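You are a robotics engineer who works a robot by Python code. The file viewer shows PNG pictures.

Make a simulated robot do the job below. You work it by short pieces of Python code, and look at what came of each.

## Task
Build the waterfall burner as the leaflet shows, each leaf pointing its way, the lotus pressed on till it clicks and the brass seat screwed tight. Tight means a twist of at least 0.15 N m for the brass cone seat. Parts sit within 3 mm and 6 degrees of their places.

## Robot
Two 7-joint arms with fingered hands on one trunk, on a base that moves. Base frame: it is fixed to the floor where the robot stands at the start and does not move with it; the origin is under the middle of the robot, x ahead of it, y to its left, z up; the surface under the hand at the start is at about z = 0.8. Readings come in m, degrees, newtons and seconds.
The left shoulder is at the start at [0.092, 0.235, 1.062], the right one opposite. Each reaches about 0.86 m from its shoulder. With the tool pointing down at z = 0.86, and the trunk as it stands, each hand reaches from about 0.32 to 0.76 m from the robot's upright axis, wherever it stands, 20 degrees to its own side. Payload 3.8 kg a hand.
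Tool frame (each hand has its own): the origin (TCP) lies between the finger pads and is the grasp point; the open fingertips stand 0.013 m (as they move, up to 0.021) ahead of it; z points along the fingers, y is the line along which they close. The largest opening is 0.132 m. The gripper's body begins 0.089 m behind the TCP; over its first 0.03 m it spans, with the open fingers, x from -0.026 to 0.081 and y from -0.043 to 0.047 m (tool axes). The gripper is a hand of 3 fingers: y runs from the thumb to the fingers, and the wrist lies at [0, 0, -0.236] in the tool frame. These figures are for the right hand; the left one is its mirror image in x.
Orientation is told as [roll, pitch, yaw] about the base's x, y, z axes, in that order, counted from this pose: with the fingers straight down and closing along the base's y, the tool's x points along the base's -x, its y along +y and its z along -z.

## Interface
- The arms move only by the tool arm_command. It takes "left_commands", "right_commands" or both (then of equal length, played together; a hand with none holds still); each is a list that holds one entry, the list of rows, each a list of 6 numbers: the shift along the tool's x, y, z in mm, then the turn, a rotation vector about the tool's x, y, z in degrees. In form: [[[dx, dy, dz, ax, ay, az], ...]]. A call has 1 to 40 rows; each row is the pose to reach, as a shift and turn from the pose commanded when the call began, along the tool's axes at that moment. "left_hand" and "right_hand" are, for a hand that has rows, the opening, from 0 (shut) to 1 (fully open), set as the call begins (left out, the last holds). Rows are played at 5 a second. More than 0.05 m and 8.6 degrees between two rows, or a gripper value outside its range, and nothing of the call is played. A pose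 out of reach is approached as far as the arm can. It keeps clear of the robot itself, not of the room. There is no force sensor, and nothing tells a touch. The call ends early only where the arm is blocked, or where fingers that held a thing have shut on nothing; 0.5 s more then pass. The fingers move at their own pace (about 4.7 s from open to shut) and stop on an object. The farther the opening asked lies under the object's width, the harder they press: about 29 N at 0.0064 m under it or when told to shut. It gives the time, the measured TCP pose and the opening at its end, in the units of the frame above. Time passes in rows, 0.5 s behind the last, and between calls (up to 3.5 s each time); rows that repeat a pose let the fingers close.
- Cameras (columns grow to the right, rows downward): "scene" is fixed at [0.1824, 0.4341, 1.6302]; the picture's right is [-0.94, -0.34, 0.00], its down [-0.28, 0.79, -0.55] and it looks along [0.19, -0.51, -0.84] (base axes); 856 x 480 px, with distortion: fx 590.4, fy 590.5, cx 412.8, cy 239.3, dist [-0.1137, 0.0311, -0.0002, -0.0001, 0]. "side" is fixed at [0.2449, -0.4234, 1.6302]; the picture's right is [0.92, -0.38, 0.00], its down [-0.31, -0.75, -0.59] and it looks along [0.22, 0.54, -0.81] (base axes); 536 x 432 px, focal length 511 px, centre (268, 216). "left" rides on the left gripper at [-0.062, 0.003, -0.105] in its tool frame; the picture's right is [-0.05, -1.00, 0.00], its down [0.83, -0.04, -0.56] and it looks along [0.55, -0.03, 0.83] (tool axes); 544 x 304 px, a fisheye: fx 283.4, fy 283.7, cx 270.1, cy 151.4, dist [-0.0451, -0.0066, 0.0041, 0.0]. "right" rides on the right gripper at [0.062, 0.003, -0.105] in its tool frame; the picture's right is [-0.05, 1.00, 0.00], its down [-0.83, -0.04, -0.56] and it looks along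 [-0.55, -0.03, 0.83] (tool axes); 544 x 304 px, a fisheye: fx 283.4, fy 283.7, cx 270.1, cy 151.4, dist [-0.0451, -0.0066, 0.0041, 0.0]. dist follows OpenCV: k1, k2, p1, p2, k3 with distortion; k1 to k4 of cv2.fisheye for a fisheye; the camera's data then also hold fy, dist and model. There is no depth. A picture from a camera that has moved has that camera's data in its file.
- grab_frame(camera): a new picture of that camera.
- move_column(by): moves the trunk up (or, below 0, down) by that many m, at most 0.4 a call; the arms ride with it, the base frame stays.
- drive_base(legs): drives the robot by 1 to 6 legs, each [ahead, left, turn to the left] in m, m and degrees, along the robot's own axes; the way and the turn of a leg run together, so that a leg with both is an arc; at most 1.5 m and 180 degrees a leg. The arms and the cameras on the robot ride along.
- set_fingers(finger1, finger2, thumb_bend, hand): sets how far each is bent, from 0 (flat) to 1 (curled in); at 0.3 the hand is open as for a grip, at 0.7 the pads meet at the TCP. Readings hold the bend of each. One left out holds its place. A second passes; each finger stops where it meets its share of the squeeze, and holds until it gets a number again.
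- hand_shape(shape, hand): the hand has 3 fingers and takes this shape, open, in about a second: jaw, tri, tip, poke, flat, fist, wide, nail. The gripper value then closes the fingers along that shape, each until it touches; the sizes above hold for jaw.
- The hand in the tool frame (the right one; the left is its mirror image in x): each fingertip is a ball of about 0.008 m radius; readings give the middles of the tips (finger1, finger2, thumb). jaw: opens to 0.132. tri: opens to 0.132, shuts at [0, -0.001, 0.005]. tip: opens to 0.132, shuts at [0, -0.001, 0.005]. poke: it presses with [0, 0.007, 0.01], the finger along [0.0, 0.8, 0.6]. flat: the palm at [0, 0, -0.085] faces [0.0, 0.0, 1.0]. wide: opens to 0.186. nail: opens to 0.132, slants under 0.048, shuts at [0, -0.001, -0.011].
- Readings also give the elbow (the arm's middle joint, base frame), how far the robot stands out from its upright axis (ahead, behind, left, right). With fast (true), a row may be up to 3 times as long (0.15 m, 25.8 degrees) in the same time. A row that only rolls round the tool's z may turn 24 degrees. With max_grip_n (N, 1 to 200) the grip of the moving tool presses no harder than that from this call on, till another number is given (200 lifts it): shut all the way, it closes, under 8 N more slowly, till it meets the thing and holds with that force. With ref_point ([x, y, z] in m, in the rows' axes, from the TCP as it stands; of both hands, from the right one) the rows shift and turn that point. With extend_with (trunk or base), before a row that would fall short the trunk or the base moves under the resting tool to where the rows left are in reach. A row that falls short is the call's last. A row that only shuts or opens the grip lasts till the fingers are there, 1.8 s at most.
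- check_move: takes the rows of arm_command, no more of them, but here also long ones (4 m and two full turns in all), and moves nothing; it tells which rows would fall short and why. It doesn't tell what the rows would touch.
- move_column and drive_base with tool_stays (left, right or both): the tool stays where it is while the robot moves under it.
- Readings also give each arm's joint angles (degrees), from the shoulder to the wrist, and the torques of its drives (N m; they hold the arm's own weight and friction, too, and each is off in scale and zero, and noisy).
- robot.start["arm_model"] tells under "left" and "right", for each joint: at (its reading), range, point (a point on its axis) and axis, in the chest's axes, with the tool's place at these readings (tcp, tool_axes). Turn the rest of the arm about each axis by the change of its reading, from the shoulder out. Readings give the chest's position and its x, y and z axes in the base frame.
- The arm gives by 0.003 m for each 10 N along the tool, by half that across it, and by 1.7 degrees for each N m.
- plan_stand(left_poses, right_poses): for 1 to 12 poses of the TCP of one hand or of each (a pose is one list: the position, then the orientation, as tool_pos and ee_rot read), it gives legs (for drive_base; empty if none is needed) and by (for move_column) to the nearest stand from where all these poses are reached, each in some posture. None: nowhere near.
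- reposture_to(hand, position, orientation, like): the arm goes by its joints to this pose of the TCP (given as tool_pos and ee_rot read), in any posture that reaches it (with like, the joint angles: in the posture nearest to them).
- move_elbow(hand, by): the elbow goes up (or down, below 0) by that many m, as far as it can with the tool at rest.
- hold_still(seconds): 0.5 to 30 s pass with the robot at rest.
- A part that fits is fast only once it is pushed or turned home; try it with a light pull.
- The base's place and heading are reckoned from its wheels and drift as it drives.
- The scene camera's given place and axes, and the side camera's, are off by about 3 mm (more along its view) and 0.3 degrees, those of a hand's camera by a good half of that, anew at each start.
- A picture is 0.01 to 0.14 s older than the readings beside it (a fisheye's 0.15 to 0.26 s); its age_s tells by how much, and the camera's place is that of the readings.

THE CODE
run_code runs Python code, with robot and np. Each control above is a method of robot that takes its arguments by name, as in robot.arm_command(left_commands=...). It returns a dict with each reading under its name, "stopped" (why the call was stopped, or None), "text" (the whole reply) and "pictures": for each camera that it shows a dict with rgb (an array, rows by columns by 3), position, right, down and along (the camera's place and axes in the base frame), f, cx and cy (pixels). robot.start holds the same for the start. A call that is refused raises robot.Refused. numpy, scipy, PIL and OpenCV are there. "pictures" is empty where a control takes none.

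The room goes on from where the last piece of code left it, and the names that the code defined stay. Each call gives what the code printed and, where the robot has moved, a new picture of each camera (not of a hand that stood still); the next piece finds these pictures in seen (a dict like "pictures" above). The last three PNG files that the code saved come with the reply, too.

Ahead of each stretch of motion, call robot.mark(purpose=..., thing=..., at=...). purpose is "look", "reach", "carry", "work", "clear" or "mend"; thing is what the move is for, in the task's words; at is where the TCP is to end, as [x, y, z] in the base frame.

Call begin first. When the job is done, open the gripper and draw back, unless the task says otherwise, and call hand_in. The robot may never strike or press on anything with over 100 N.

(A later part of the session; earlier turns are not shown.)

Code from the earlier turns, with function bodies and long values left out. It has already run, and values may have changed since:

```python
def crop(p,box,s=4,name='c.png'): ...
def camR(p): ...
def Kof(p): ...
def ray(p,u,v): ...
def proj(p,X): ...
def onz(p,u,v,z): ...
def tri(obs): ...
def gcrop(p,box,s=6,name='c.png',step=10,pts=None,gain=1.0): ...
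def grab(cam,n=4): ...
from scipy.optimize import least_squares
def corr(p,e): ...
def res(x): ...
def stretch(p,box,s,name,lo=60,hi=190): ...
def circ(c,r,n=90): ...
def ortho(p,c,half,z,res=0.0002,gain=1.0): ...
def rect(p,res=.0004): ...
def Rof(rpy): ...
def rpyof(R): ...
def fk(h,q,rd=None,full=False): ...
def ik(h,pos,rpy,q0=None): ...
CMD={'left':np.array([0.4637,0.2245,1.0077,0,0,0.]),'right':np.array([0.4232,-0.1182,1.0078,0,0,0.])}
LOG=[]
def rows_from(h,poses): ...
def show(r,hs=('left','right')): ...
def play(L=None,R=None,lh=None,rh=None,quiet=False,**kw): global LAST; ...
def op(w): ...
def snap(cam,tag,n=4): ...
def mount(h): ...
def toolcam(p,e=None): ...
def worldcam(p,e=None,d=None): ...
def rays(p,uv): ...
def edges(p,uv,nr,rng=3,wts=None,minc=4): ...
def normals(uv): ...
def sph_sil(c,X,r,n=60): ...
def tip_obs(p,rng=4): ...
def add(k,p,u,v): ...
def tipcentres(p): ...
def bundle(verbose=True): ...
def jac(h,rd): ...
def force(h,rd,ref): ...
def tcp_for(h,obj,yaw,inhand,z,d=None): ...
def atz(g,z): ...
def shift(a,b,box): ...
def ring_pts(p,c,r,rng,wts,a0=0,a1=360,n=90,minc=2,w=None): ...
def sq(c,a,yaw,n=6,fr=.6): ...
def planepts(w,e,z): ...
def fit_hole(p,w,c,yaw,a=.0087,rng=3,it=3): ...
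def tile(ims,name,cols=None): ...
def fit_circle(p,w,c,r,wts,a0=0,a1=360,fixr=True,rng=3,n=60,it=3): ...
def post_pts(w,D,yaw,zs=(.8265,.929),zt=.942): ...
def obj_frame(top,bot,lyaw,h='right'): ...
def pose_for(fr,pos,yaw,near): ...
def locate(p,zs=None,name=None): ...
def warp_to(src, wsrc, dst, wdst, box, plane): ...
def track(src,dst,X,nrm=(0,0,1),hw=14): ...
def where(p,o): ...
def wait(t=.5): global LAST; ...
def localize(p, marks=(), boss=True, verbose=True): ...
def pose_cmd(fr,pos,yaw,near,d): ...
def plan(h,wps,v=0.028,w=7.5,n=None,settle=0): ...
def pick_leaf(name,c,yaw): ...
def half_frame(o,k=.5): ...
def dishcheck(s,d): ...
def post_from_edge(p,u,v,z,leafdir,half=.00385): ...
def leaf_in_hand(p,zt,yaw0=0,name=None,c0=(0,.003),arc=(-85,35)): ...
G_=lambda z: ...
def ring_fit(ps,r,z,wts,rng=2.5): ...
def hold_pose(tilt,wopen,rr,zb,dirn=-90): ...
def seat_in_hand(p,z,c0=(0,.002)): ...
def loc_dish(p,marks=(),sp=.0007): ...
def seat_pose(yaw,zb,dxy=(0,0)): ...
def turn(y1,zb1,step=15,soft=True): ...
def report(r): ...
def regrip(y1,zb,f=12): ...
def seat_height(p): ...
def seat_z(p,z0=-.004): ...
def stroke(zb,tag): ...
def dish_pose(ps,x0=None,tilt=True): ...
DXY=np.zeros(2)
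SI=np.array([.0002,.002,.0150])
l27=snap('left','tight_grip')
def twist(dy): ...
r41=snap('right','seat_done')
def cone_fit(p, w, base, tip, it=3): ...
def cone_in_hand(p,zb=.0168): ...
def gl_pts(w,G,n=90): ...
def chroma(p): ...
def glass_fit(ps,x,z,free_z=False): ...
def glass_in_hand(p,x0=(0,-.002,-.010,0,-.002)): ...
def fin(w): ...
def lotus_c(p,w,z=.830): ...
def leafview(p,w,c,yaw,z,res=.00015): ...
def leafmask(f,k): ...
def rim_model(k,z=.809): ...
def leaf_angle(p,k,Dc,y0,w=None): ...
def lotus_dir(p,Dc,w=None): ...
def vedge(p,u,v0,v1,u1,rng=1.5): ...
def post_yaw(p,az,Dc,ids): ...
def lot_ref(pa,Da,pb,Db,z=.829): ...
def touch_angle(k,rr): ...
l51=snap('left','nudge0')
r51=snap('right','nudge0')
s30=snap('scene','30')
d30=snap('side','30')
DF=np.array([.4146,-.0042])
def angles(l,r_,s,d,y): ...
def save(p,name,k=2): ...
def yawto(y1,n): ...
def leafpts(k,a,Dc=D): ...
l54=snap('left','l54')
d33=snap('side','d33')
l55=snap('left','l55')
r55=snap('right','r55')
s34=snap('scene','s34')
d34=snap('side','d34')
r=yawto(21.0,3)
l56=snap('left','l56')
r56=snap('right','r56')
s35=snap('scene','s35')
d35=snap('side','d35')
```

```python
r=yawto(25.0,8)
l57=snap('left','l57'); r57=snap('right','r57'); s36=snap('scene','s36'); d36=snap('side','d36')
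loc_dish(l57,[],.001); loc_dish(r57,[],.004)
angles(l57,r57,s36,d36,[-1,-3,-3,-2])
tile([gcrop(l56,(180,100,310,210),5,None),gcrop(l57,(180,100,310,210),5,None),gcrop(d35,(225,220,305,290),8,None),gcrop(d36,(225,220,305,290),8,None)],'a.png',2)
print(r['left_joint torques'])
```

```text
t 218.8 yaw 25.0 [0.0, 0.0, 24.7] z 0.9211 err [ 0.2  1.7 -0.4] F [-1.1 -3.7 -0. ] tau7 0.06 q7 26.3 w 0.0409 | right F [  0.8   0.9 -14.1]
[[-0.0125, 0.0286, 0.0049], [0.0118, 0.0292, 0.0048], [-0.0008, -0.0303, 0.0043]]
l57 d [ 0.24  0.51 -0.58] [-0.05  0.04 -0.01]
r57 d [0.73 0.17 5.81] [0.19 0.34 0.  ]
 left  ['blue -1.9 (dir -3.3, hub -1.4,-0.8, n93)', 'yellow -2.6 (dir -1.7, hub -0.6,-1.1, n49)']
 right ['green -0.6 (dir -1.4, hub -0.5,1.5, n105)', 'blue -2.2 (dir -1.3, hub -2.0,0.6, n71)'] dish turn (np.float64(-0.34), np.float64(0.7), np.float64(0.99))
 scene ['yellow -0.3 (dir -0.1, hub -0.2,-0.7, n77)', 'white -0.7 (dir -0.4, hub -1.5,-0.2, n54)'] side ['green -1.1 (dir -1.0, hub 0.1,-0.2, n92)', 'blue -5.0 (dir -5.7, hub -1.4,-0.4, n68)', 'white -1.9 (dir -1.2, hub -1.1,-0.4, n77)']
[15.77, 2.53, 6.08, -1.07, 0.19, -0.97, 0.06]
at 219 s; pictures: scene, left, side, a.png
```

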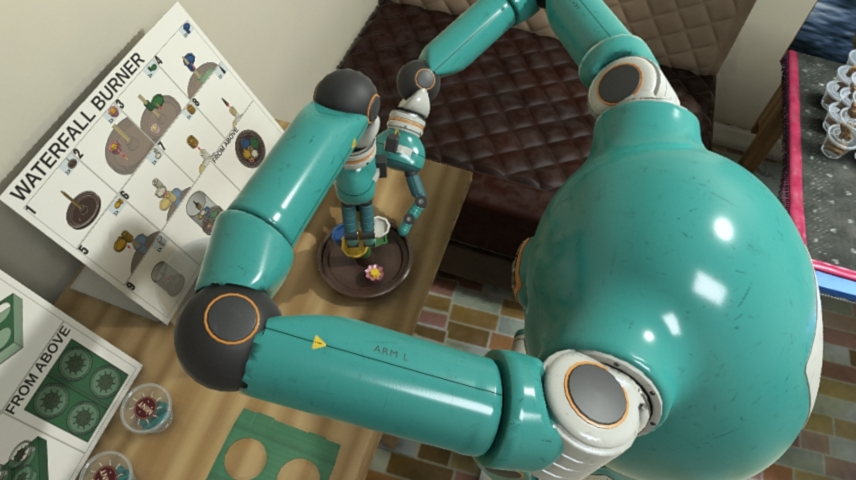

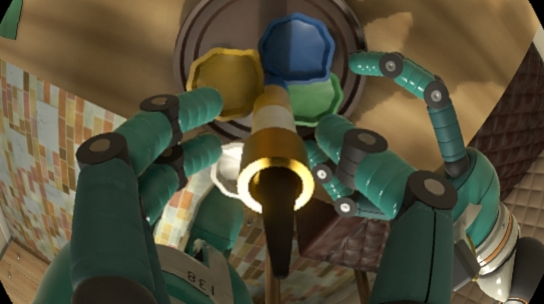

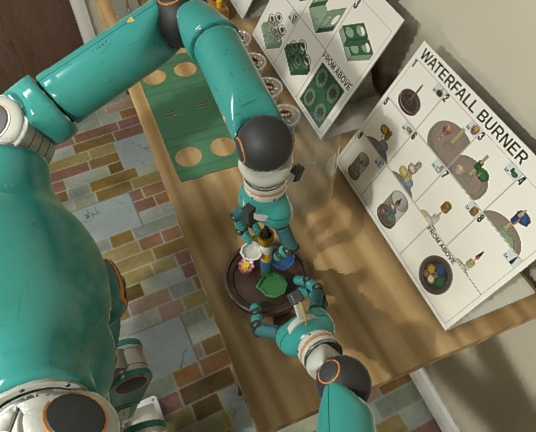

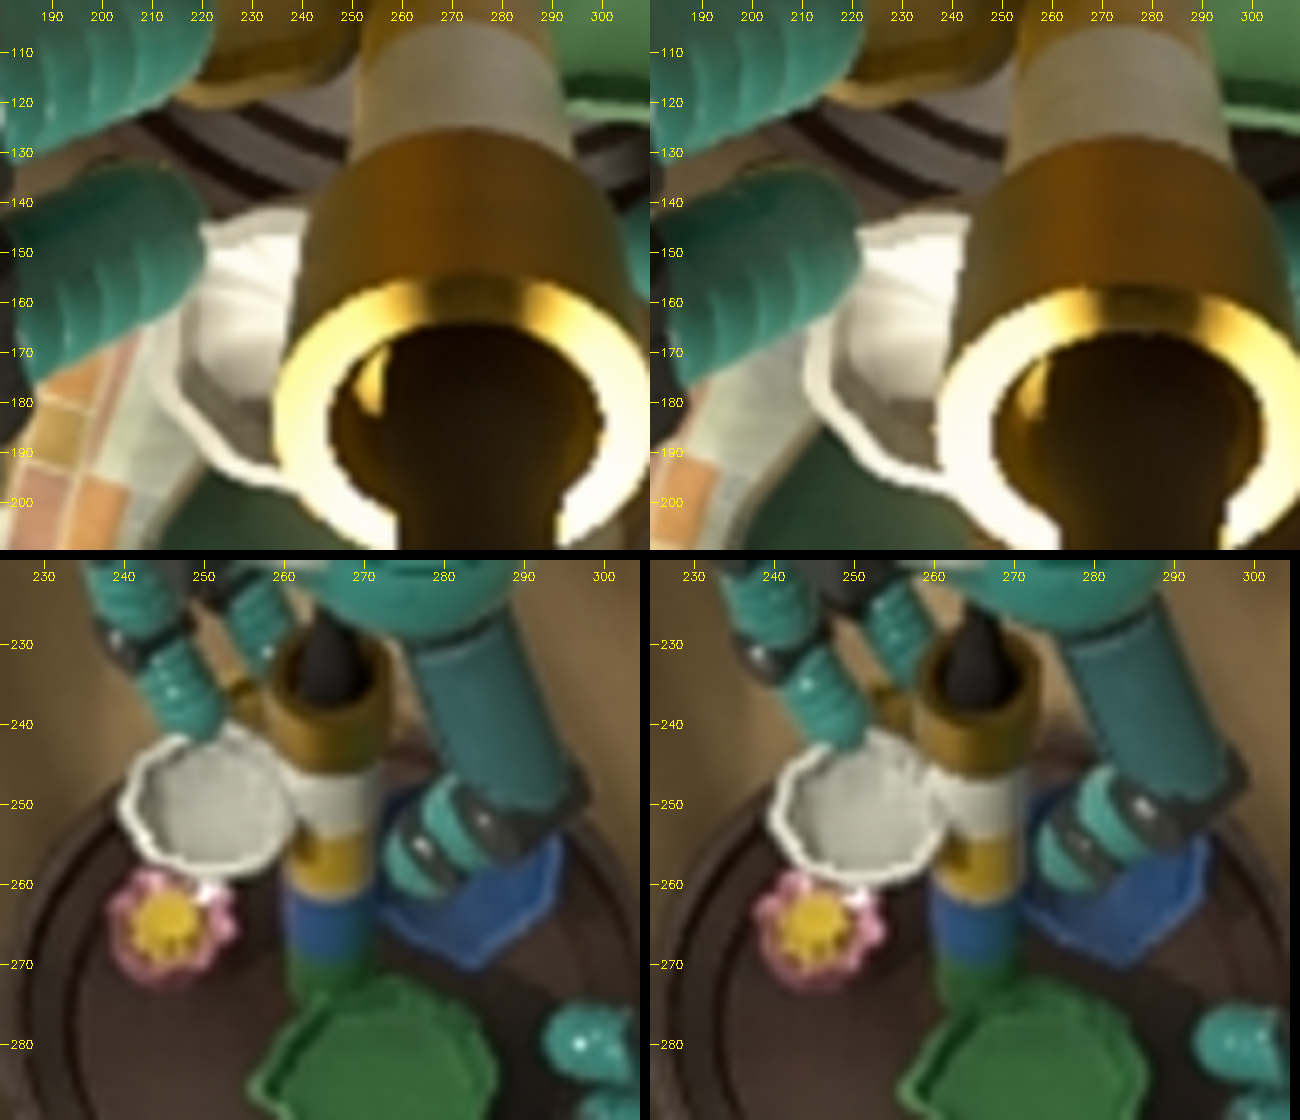

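```python
g=CMD['left'].copy()
def ay(y): q=g.copy(); q[5]=y; return q
r=play([ay(y) for y in (25.7,26.4,27.0,27.2,25,20,16,14.5)],quiet=True); report(r); print(r['left_fingertips'])
l58=snap('left','l58'); r58=snap('right','r58'); s37=snap('scene','s37'); d37=snap('side','d37')
loc_dish(l58,[],.001); loc_dish(r58,[],.004)
angles(l58,r58,s37,d37,[-1,-2,-1,0])
tile([gcrop(l57,(180,100,330,230),4,None),gcrop(l58,(180,100,330,230),4,None),gcrop(d36,(225,220,305,290),8,None),gcrop(d37,(225,220,305,290),8,None)],'a.png',2)
print(r['left_joint torques'])
```

```text
t 220.9 yaw 14.5 [-0.1, -0.1, 14.3] z 0.9221 err [-0.2  0.7  0.6] F [ 0.3 -1.1  0.9] tau7 0.03 q7 16.2 w 0.0399 | right F [  2.1   2.4 -15.9]
[[-0.0125, 0.0286, 0.0049], [0.0118, 0.0272, 0.0046], [-0.0008, -0.0303, 0.0043]]
l58 d [-0.31 -0.47  0.42] [-0.08  0.03 -0.  ]
r58 d [0.29 0.29 6.2 ] [0.23 0.33 0.02]
 left  ['blue -1.9 (dir -3.1, hub -1.2,-0.7, n91)', 'yellow -1.9 (dir -1.6, hub -0.2,-0.9, n33)']
 right ['green -0.2 (dir -0.7, hub -0.3,1.6, n104)', 'blue -1.8 (dir -0.7, hub -1.8,0.7, n72)'] dish turn (np.float64(-0.72), np.float64(0.44), np.float64(0.99))
 scene ['yellow 0.1 (dir 0.2, hub -0.1,-0.8, n61)', 'white 0.5 (dir 0.7, hub -1.1,-0.1, n57)'] side ['green -0.3 (dir -0.4, hub -0.1,-0.4, n92)', 'blue -4.8 (dir -5.8, hub -1.1,-0.5, n61)', 'white 0.6 (dir 0.9, hub -0.9,-0.2, n75)']
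[16.0, 3.11, 5.7, -1.83, -0.14, -0.33, 0.03]
at 221 s; pictures: scene, left, side, a.png
```

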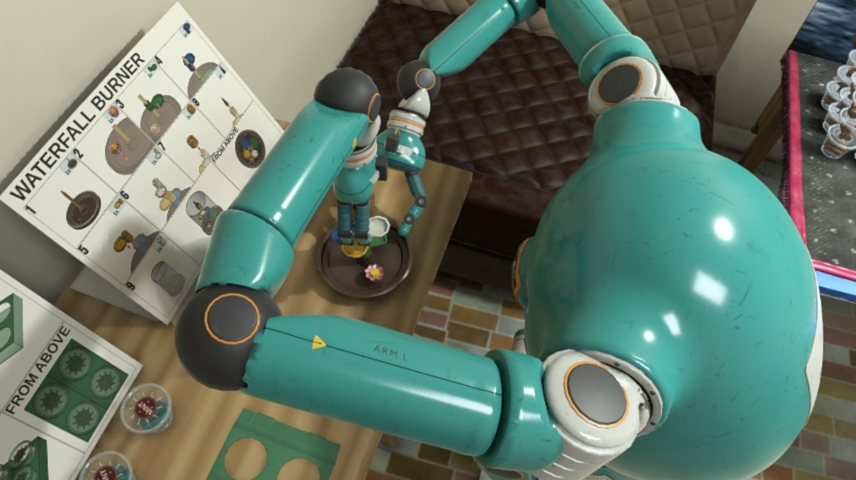

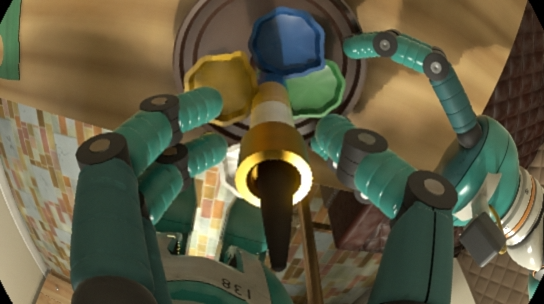

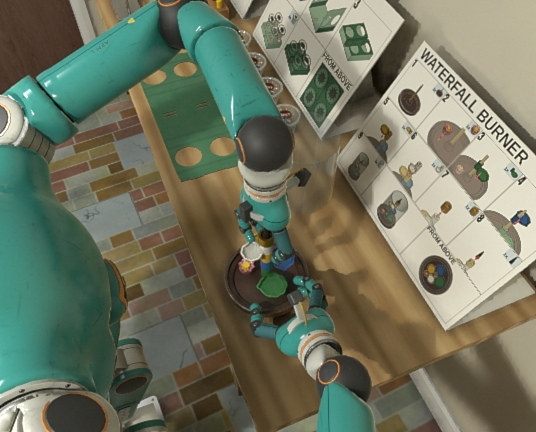

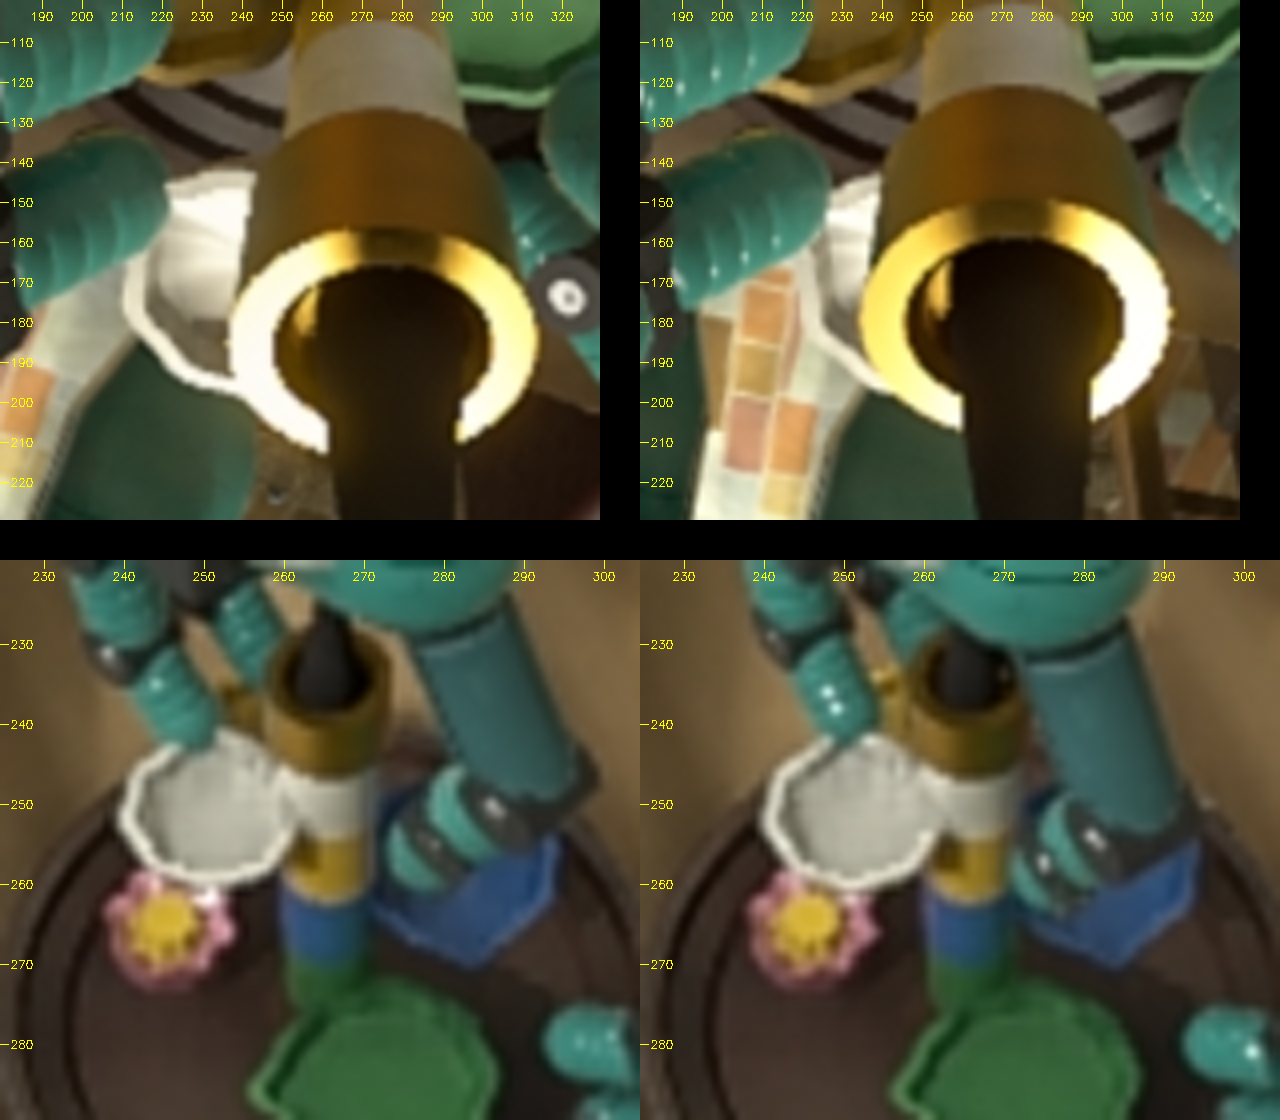

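```python
for s,d in ((s30,d30),(s35,d35),(s36,d36),(s37,d37)):
    dish_pose([s,d],np.r_[DF,0,0,0],tilt=False) if False else None
```

```text
at 221 s; pictures: none, as the robot has not moved
```

```python
for s,d in ((s30,d30),(s35,d35),(s36,d36),(s37,d37)):
    dish_pose([s,d],np.r_[DF,0,0,0],tilt=False); dish_pose([s,d],np.r_[DF,0,0,0],tilt=True)
def seat_in_hand(p,x0):
    t=toolcam(p); x=np.array(x0,float)
    for it in range(4):
        e=ring_pts(p,x,.0132,[5,3,2,2][it],[-.5,-.5,0],45,315,120,8,t)
        s=least_squares(lambda y:(np.hypot(*(planepts(t,e,y[2])[:,:2]-y[:2]).T)-.0132)/.0001,x,x_scale=.001,loss='cauchy'); x=s.x
    print(p['tag'],'seat top in tool',np.round(x*1000,2),len(e),round(np.median(np.abs(s.fun)),2)); return x,e
ims=[]
for p,x0 in ((l27,[0,.002,-.004]),(l51,[0,0,-.032]),(l58,[0,-.001,-.032])):
    x,e=seat_in_hand(p,x0); ims.append(gcrop(p,(215,100,325,220),5,None,pts=e))
tile(ims,'a.png')
print(shift(r51,r58,(150,0,400,190)),shift(r51,r57,(150,0,400,190)))
```

```text
dish at [ 0.4145 -0.0042] dz -0.0 tilt [-0. -0.]
dish at [ 0.4146 -0.0042] dz -0.37 tilt [-1.16 -0.67]
dish at [ 0.4144 -0.0045] dz -0.0 tilt [-0. -0.]
dish at [ 0.4145 -0.0046] dz -0.3 tilt [-0.38 -0.54]
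dish at [ 0.414 -0.005] dz -0.0 tilt [-0. -0.]
dish at [ 0.414  -0.0049] dz -0.09 tilt [-0.54 -0.9 ]
dish at [ 0.4141 -0.0052] dz -0.0 tilt [-0. -0.]
dish at [ 0.4142 -0.0051] dz -0.43 tilt [-1.19 -0.84]
tight_grip seat top in tool [-0.99  0.96 -3.08] 61 0.56
nudge0 seat top in tool [ -0.03  -0.18 -30.26] 117 0.46
l58 seat top in tool [ -0.37  -1.56 -31.29] 105 0.55
[0.59 0.22 0.97] [-0.37 -0.2   0.97]
at 221 s; pictures: a.png
```

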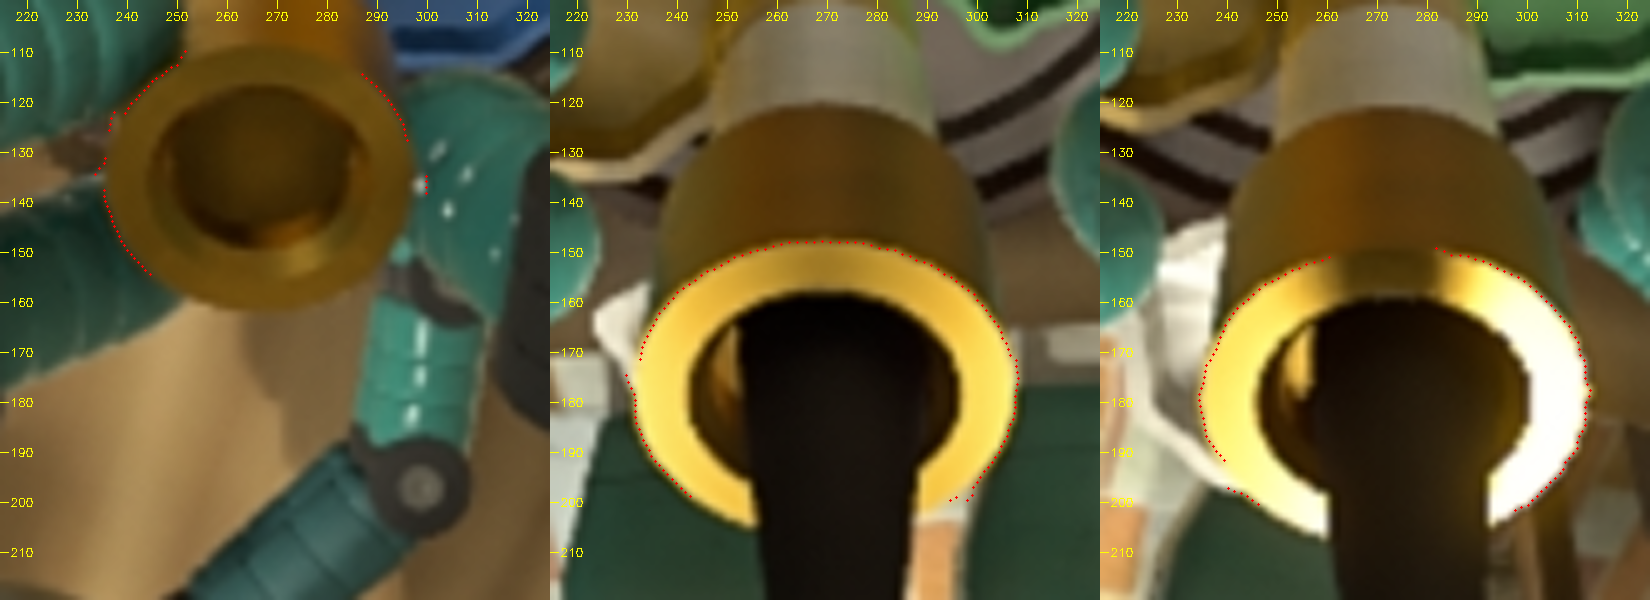

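```python
D=np.array([0.4141,-0.0055]); DF=np.array([0.4142,-0.0052])
g=np.array([0.4150,-0.0057,.9495,0,0,4.])
robot.mark(purpose='mend',thing='brass seat',at=g[:3].tolist())
r=play(plan('left',[[.4142,-.0033,.9235,0,0,7],g],v=.012,w=5,settle=1),quiet=True); report(r); print(r['left_fingertips'],r['left_joint torques'])
l59=snap('left','l59'); r59=snap('right','r59'); s38=snap('scene','s38'); d38=snap('side','d38')
dish_pose([s38,d38],np.r_[DF,0,0,0],tilt=False)
loc_dish(l59,[],.001); loc_dish(r59,[],.004)
angles(l59,r59,s38,d38,[-1,-2,-1,0])
x,e=seat_in_hand(l59,[-.0003,.001,-.003])
tile([gcrop(l27,(200,70,340,190),5,None),gcrop(l59,(200,70,340,190),5,None,pts=e)],'a.png')
```

```text
t 223.0 yaw 4.0 [-0.3, 0.1, 4.3] z 0.9513 err [-1.  -1.6  1.8] F [-0.1  0.5 -0.2] tau7 0.0 q7 5.4 w 0.0407 | right F [  1.8   0.3 -14.6]
[[-0.0125, 0.0286, 0.0049], [0.0122, 0.0277, 0.0047], [-0.0008, -0.0303, 0.0043]] [14.94, 4.03, 5.25, -1.33, -0.02, 0.03, 0.0]
dish at [ 0.4141 -0.005 ] dz -0.0 tilt [-0. -0.]
l59 d [-0.36 -0.47  1.61] [-0.08  0.03  0.03]
r59 d [ 0.07 -0.67  6.16] [0.15 0.29 0.04]
 left  ['blue -1.2 (dir -0.1, hub -0.1,0.8, n90)', 'yellow -2.4 (dir -2.9, hub 0.4,1.2, n59)']
 right ['green -0.0 (dir -0.5, hub -0.3,1.7, n105)', 'blue -1.7 (dir -0.5, hub -1.8,0.8, n72)'] dish turn (np.float64(0.9), np.float64(-0.16), np.float64(0.99))
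 scene ['yellow -1.0 (dir -0.7, hub -0.2,0.1, n86)', 'white -2.8 (dir -2.1, hub -0.5,-0.4, n63)'] side ['green 0.3 (dir 0.2, hub -0.1,0.5, n93)', 'blue -3.2 (dir -3.8, hub -1.1,-0.3, n65)', 'white -2.0 (dir -2.0, hub -0.4,-0.0, n87)']
l59 seat top in tool [-0.1   1.89 -2.44] 114 0.54
at 223 s; pictures: scene, left, side, a.png
```

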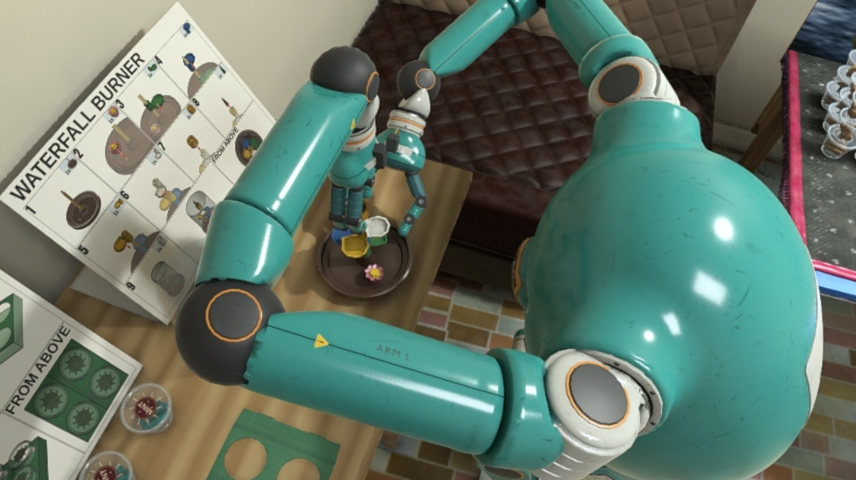

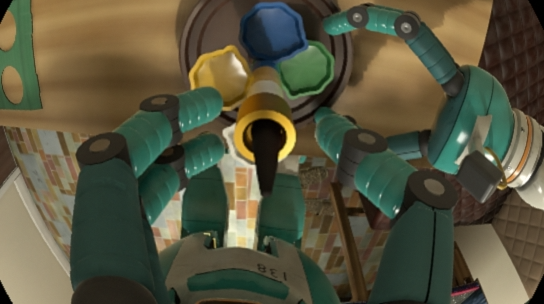

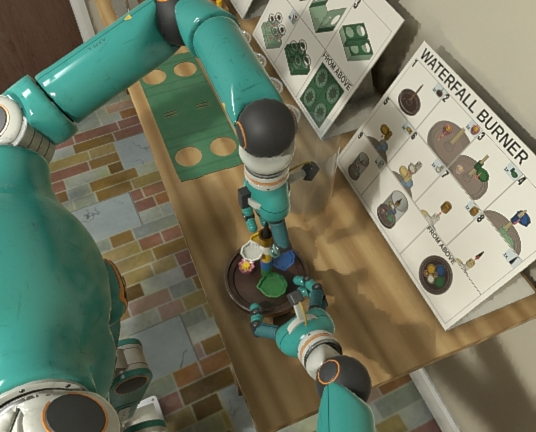

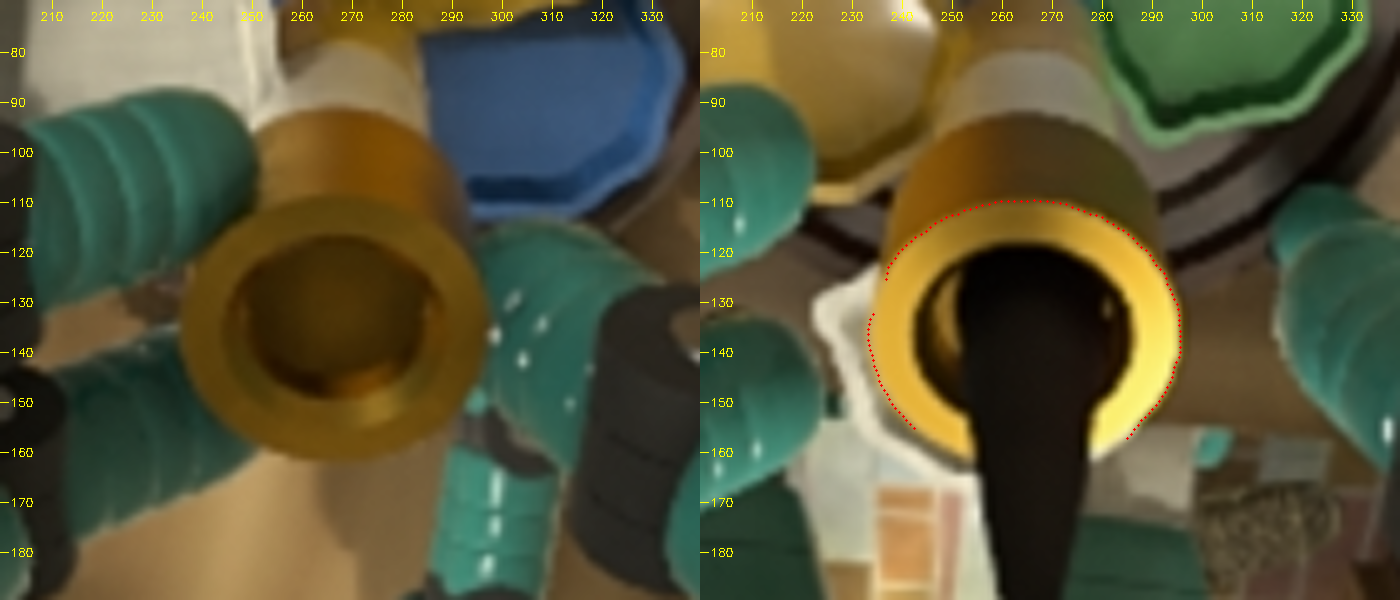

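```python
Dold=np.array([0.4145,-0.0045]); print('dish turn',lot_ref(r41,Dold,r59,D))
robot.mark(purpose='work',thing='brass seat',at=CMD['left'][:3].tolist())
g=CMD['left'].copy()
r=play([g],lh=0,max_grip_n=28,quiet=True); report(r); print(r['left_fingertips'],r['left_joint torques'])
l60=snap('left','l60'); r60=snap('right','r60'); s39=snap('scene','s39'); d39=snap('side','d39')
loc_dish(l60,[],.001); loc_dish(r60,[],.004)
angles(l60,r60,s39,d39,[0,-2,-1,-2]); print('dish turn',lot_ref(r41,Dold,r60,D), shift(r59,r60,(205,5,330,135)))
x,e=seat_in_hand(l60,[-.0003,.001,-.003])
```

```text
dish turn (np.float64(-0.53), np.float64(0.22), np.float64(0.99))
t 224.6 yaw 4.0 [-0.3, 0.2, 4.2] z 0.9501 err [-0.6 -1.9  0.6] F [0.7 3.1 1.6] tau7 0.04 q7 5.5 w 0.0171 | right F [  2.3   1.3 -15.7]
[[-0.0121, 0.0165, 0.0057], [0.0116, 0.0167, 0.0044], [-0.0002, -0.0151, 0.0042]] [15.71, 4.32, 5.18, -1.53, -0.21, 0.67, 0.04]
l60 d [-1.34 -2.57  0.34] [-0.29  0.19  0.04]
r60 d [ 0.17 -0.91  6.18] [0.13 0.24 0.03]
 left  ['blue -1.8 (dir -2.7, hub -1.3,-0.6, n91)', 'yellow -1.9 (dir -1.4, hub -0.3,-0.6, n55)']
 right ['green -0.1 (dir -0.5, hub -0.2,1.7, n104)', 'blue -1.4 (dir -0.4, hub -1.9,0.7, n71)'] dish turn (np.float64(1.14), np.float64(-0.33), np.float64(0.99))
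 scene ['yellow -0.7 (dir -0.5, hub -0.1,0.3, n86)', 'white -2.6 (dir -2.3, hub -0.5,-0.2, n65)'] side ['green -0.2 (dir 0.1, hub 0.2,0.6, n94)', 'blue -3.5 (dir -3.7, hub -0.8,-0.1, n79)', 'white -2.0 (dir -2.1, hub -0.4,0.1, n86)']
dish turn (np.float64(-0.28), np.float64(0.05), np.float64(0.99)) [-0.16 -0.16  0.99]
l60 seat top in tool [-0.26  2.6  -3.27] 117 0.56
at 225 s; pictures: scene, left, side
```

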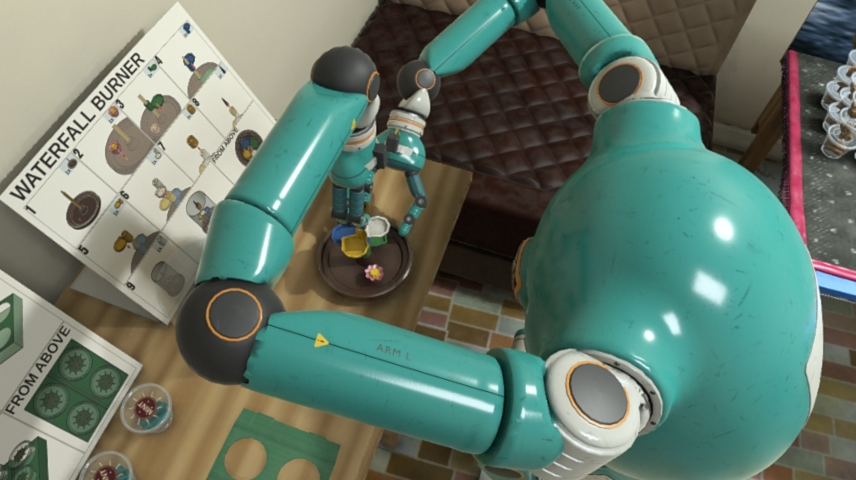

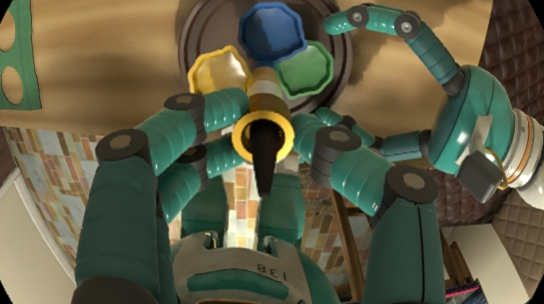

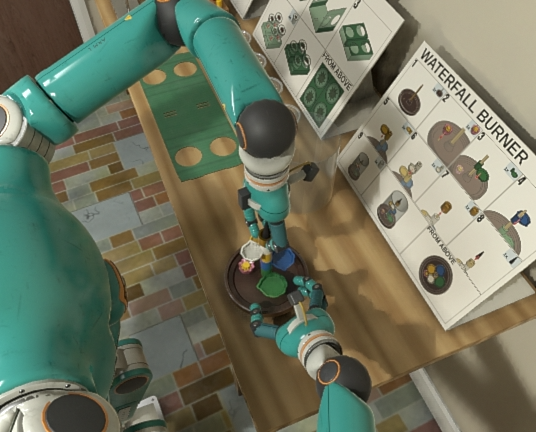

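```python
SC=CMD['left'][:3]+Rof(CMD['left'][3:])@np.array([0,.002,0])
def sp(y): return np.r_[SC-Rof([0,0,y])@np.array([0,.002,0]),0,0,y]
def look(n,y):
    l=snap('left',f'l{n}'); q=snap('right',f'r{n}'); s=snap('scene',f's{n}'); d=snap('side',f'd{n}')
    loc_dish(l,[],.001); loc_dish(q,[],.004); angles(l,q,s,d,y); print('true dish turn',lot_ref(r41,Dold,q,D), shift(r59,q,(205,5,330,135))); return l,q,s,d
r=play([sp(y) for y in (1,-2,-4)],quiet=True); report(r); print(r['left_fingertips'],r['left_joint torques'])
l61,r61,s61,d61=look(61,[0,-2,-1,-2])
```

```text
t 225.5 yaw -4.0 [-0.3, 0.0, -3.5] z 0.9502 err [-0.6 -1.7  0.7] F [1.3 2.1 1.6] tau7 -0.2 q7 -2.3 w 0.0173 | right F [  2.2   1.9 -16.2]
[[-0.0116, 0.0172, 0.005], [0.0116, 0.0167, 0.0044], [-0.0001, -0.016, 0.0045]] [16.09, 4.74, 5.18, -1.52, -0.37, 0.42, -0.2]
l61 d [-1.67 -2.39  0.11] [-0.24  0.18  0.03]
r61 d [-0.11 -0.78  6.3 ] [0.15 0.28 0.04]
 left  ['blue -4.4 (dir -5.3, hub -1.3,-0.5, n90)', 'yellow -4.6 (dir -4.1, hub -0.3,-0.5, n52)']
 right ['green -0.6 (dir -0.9, hub -0.2,1.7, n104)', 'blue -2.4 (dir -1.2, hub -1.8,0.8, n72)'] dish turn (np.float64(0.91), np.float64(-0.16), np.float64(0.99))
 scene ['yellow -2.7 (dir -2.3, hub -0.3,0.2, n95)', 'white -4.2 (dir -3.8, hub -0.4,-0.2, n66)'] side ['green -0.4 (dir -0.3, hub 0.1,0.7, n93)', 'blue -4.0 (dir -4.3, hub -0.6,-0.1, n77)', 'white -4.3 (dir -4.0, hub -0.3,-0.2, n92)']
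true dish turn (np.float64(-0.51), np.float64(0.22), np.float64(0.99)) [0.19 0.05 0.99]
at 225 s; pictures: scene, left, side
```

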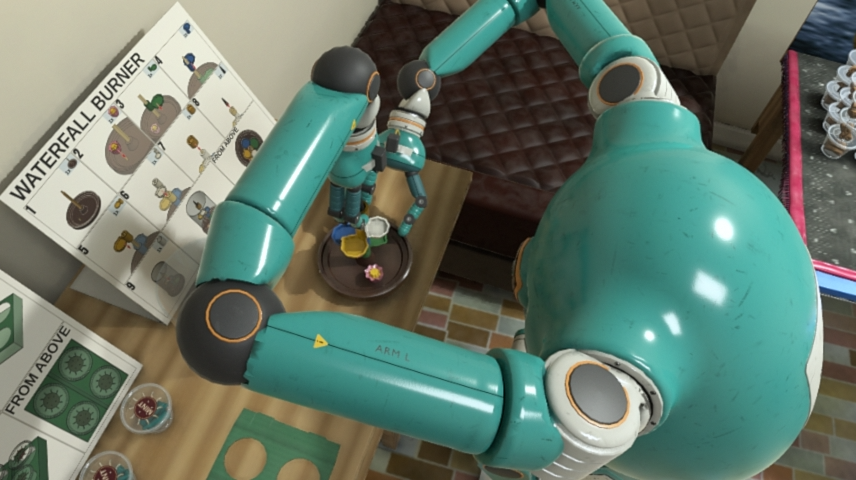

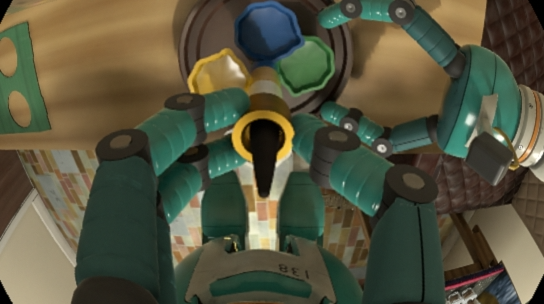

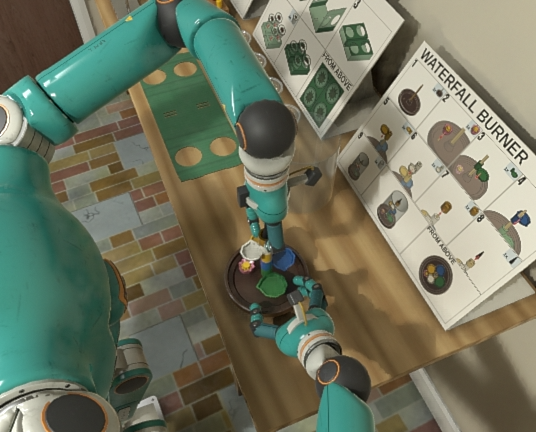

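```python
r=play([sp(y) for y in (-6,-7.5)],quiet=True); report(r); print(r['left_fingertips'],r['left_joint torques'])
l62,r62,s62,d62=look(62,[0,-3,-3,-4])
q=robot.grab_frame(camera='left'); print([k for k in q.keys()])
```

```text
t 226.1 yaw -7.5 [-0.1, 0.1, -7.2] z 0.9501 err [-0.4 -1.7  0.6] F [1.5 2.  1. ] tau7 -0.22 q7 -5.9 w 0.0173 | right F [  2.1   1.  -15.2]
[[-0.012, 0.0158, 0.0052], [0.0116, 0.0167, 0.0044], [-0.0001, -0.016, 0.0045]] [15.33, 3.89, 5.46, -1.95, -0.41, 0.41, -0.22]
l62 d [-1.44 -2.04  0.01] [-0.21  0.22  0.04]
r62 d [-0.13 -0.72  6.29] [0.15 0.29 0.04]
 left  ['blue -4.4 (dir -5.5, hub -1.3,-0.6, n93)', 'yellow -5.3 (dir -5.1, hub -0.2,-0.4, n54)']
 right ['green -1.2 (dir -1.5, hub -0.2,1.7, n104)', 'blue -3.3 (dir -2.3, hub -1.8,0.7, n73)'] dish turn (np.float64(0.83), np.float64(-0.14), np.float64(0.99))
 scene ['yellow -3.8 (dir -3.7, hub -0.1,0.1, n81)', 'white -5.6 (dir -5.3, hub -0.4,-0.2, n65)'] side ['green -0.8 (dir -0.7, hub 0.1,0.5, n92)', 'blue -4.5 (dir -4.8, hub -0.7,-0.1, n78)', 'white -5.3 (dir -4.8, hub -0.4,-0.2, n95)']
true dish turn (np.float64(-0.59), np.float64(0.24), np.float64(0.99)) [0.08 0.11 0.98]
['stopped', 'text', 'taken', 'pictures']
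at 226 s; pictures: scene, left, side
```

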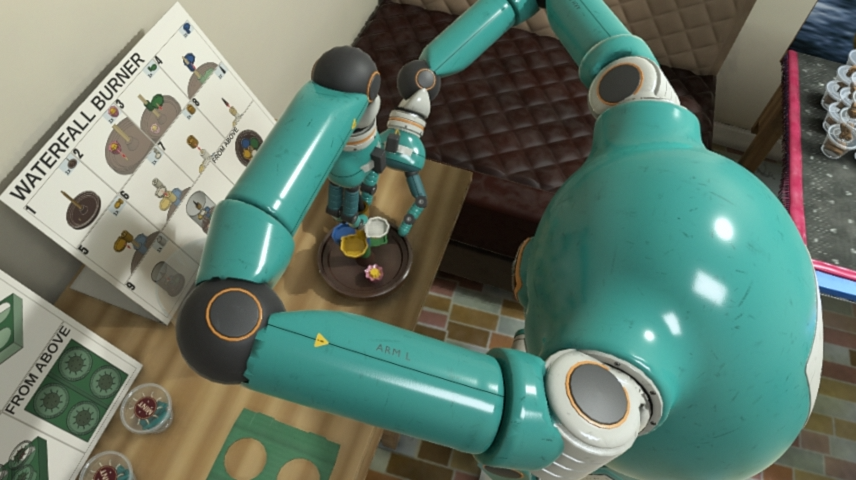

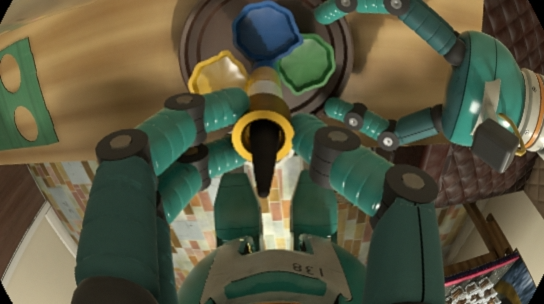

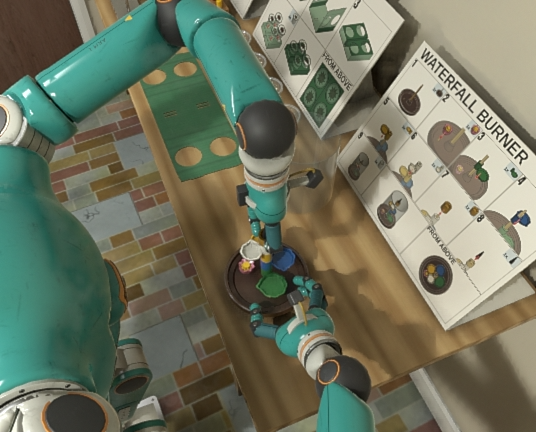

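```python
robot.mark(purpose='clear',thing='brass seat',at=CMD['left'][:3].tolist())
g=CMD['left'].copy()
r=play([g],lh=.041/.186,quiet=True); report(r); print(r['left_fingertips'],r['left_joint torques'])
l63,r63,s63,d63=look(63,[0,-3,-3,-4])
```

```text
t 227.2 yaw -7.5 [-0.1, 0.2, -7.7] z 0.9486 err [ 0.4 -0.6 -0.9] F [-0.3  0.5  0. ] tau7 0.02 q7 -6.2 w 0.0407 | right F [  1.7   1.3 -15.6]
[[-0.012, 0.0276, 0.0051], [0.0115, 0.0278, 0.0048], [-0.0005, -0.0286, 0.004]] [15.23, 3.79, 5.21, -1.31, 0.02, 0.03, 0.02]
l63 d [-0.67 -1.62 -0.41] [-0.16  0.12  0.02]
r63 d [ 0.32 -0.66  6.16] [0.12 0.26 0.04]
 left  ['blue -3.3 (dir -4.0, hub -1.3,-0.4, n89)', 'yellow -3.6 (dir -3.2, hub -0.2,-0.4, n50)']
 right ['green -1.1 (dir -1.6, hub -0.3,1.7, n103)', 'blue -3.2 (dir -2.3, hub -1.9,0.6, n75)'] dish turn (np.float64(1.0), np.float64(-0.28), np.float64(0.99))
 scene ['yellow -3.4 (dir -3.0, hub -0.2,0.2, n91)', 'white -5.6 (dir -5.0, hub -0.5,-0.3, n62)'] side ['green -0.9 (dir -0.8, hub 0.1,0.6, n92)', 'blue -4.5 (dir -4.8, hub -0.8,-0.1, n77)', 'white -4.5 (dir -4.3, hub -0.4,-0.1, n87)']
true dish turn (np.float64(-0.41), np.float64(0.11), np.float64(0.99)) [-0.71  0.04  0.98]
at 227 s; pictures: scene, left, side
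```

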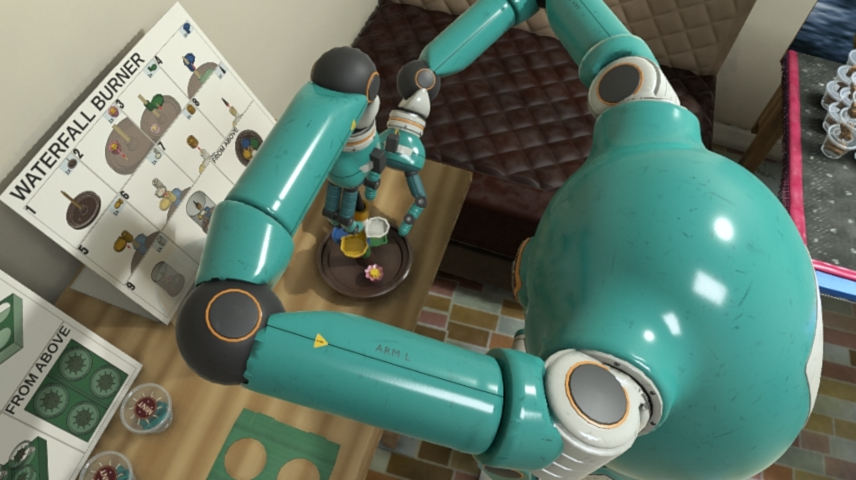

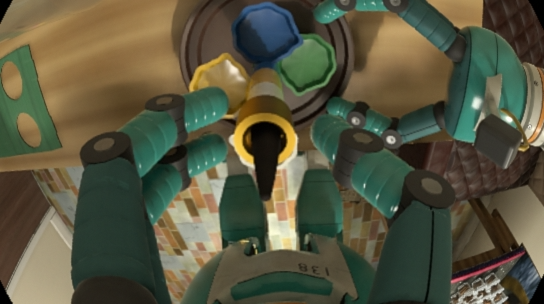

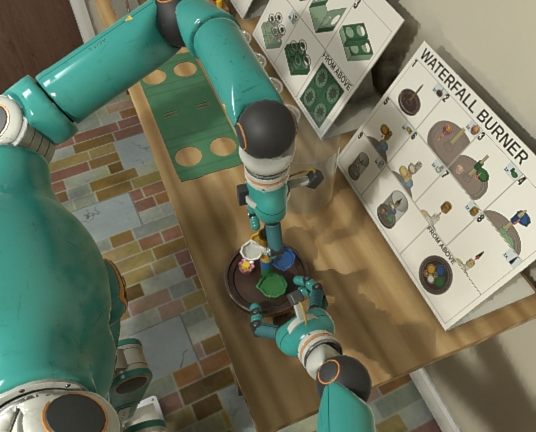

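```python
c=np.array([0.4137,-0.0043]); g0=CMD['left'].copy()
robot.mark(purpose='mend',thing='white leaf',at=[*c,0.9215])
rows=[]
for u,y in ((.15,-7),(.45,-6),(.78,-4),(.96,-1),(1,4)):
    rows.append(np.r_[g0[:3]+(np.r_[c,.9215]-g0[:3])*u,0,0,y])
for y in [9,13,16.3,18.8,20.6,21.8,22.6]+list(22.6+.46*np.arange(1,16)):
    rows.append(np.r_[c,.9215,0,0,y])
r=play(rows,quiet=True,max_grip_n=20); report(r); print(r['left_fingertips'],r['left_joint torques'])
l64,r64,s64,d64=look(64,[0,-1,1,2])
dish_pose([s64,d64],np.r_[DF,0,0,0],tilt=False)
tile([gcrop(l57,(180,100,330,230),4,None),gcrop(l64,(180,100,330,230),4,None),gcrop(d63,(225,220,305,290),8,None),gcrop(d64,(225,220,305,290),8,None)],'a.png',2)
```

```text
t 233.1 yaw 29.5 [0.3, -0.2, 29.2] z 0.9214 err [ 0.1  0.2 -0.1] F [-1.7 -4.2  1.8] tau7 0.09 q7 30.8 w 0.0412 | right F [  2.9   2.3 -15.3]
[[-0.012, 0.0276, 0.0051], [0.0122, 0.029, 0.0046], [0.0001, -0.0295, 0.0039]] [16.59, 2.43, 6.65, -1.18, 0.31, -1.1, 0.09]
l64 d [-0.62  0.88 -1.06] [ 0.09  0.08 -0.02]
r64 d [ 0.46 -1.08  3.35] [-0.09  0.05  0.08]
 left  ['blue -1.5 (dir -3.9, hub -1.7,-1.4, n99)', 'yellow -0.9 (dir 0.9, hub -1.1,-1.9, n59)']
 right ['green -0.8 (dir -0.4, hub 0.2,-0.6, n94)', 'blue -1.4 (dir -5.8, hub -2.6,-2.7, n70)'] dish turn (np.float64(2.94), np.float64(-3.1), np.float64(0.99))
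 scene ['yellow -0.2 (dir 0.5, hub -0.4,-2.2, n83)', 'white 3.7 (dir 4.1, hub -1.5,-0.3, n50)'] side ['green 0.2 (dir 0.3, hub 0.0,-0.4, n93)', 'blue -4.7 (dir -5.5, hub -1.0,-0.4, n67)', 'white 1.5 (dir 2.5, hub -1.2,-0.6, n76)']
true dish turn (np.float64(1.52), np.float64(-2.7), np.float64(0.99)) [ 0.38 -0.81  0.96]
dish at [ 0.4142 -0.0058] dz 0.0 tilt [ 0. -0.]
at 233 s; pictures: scene, left, side, a.png
```

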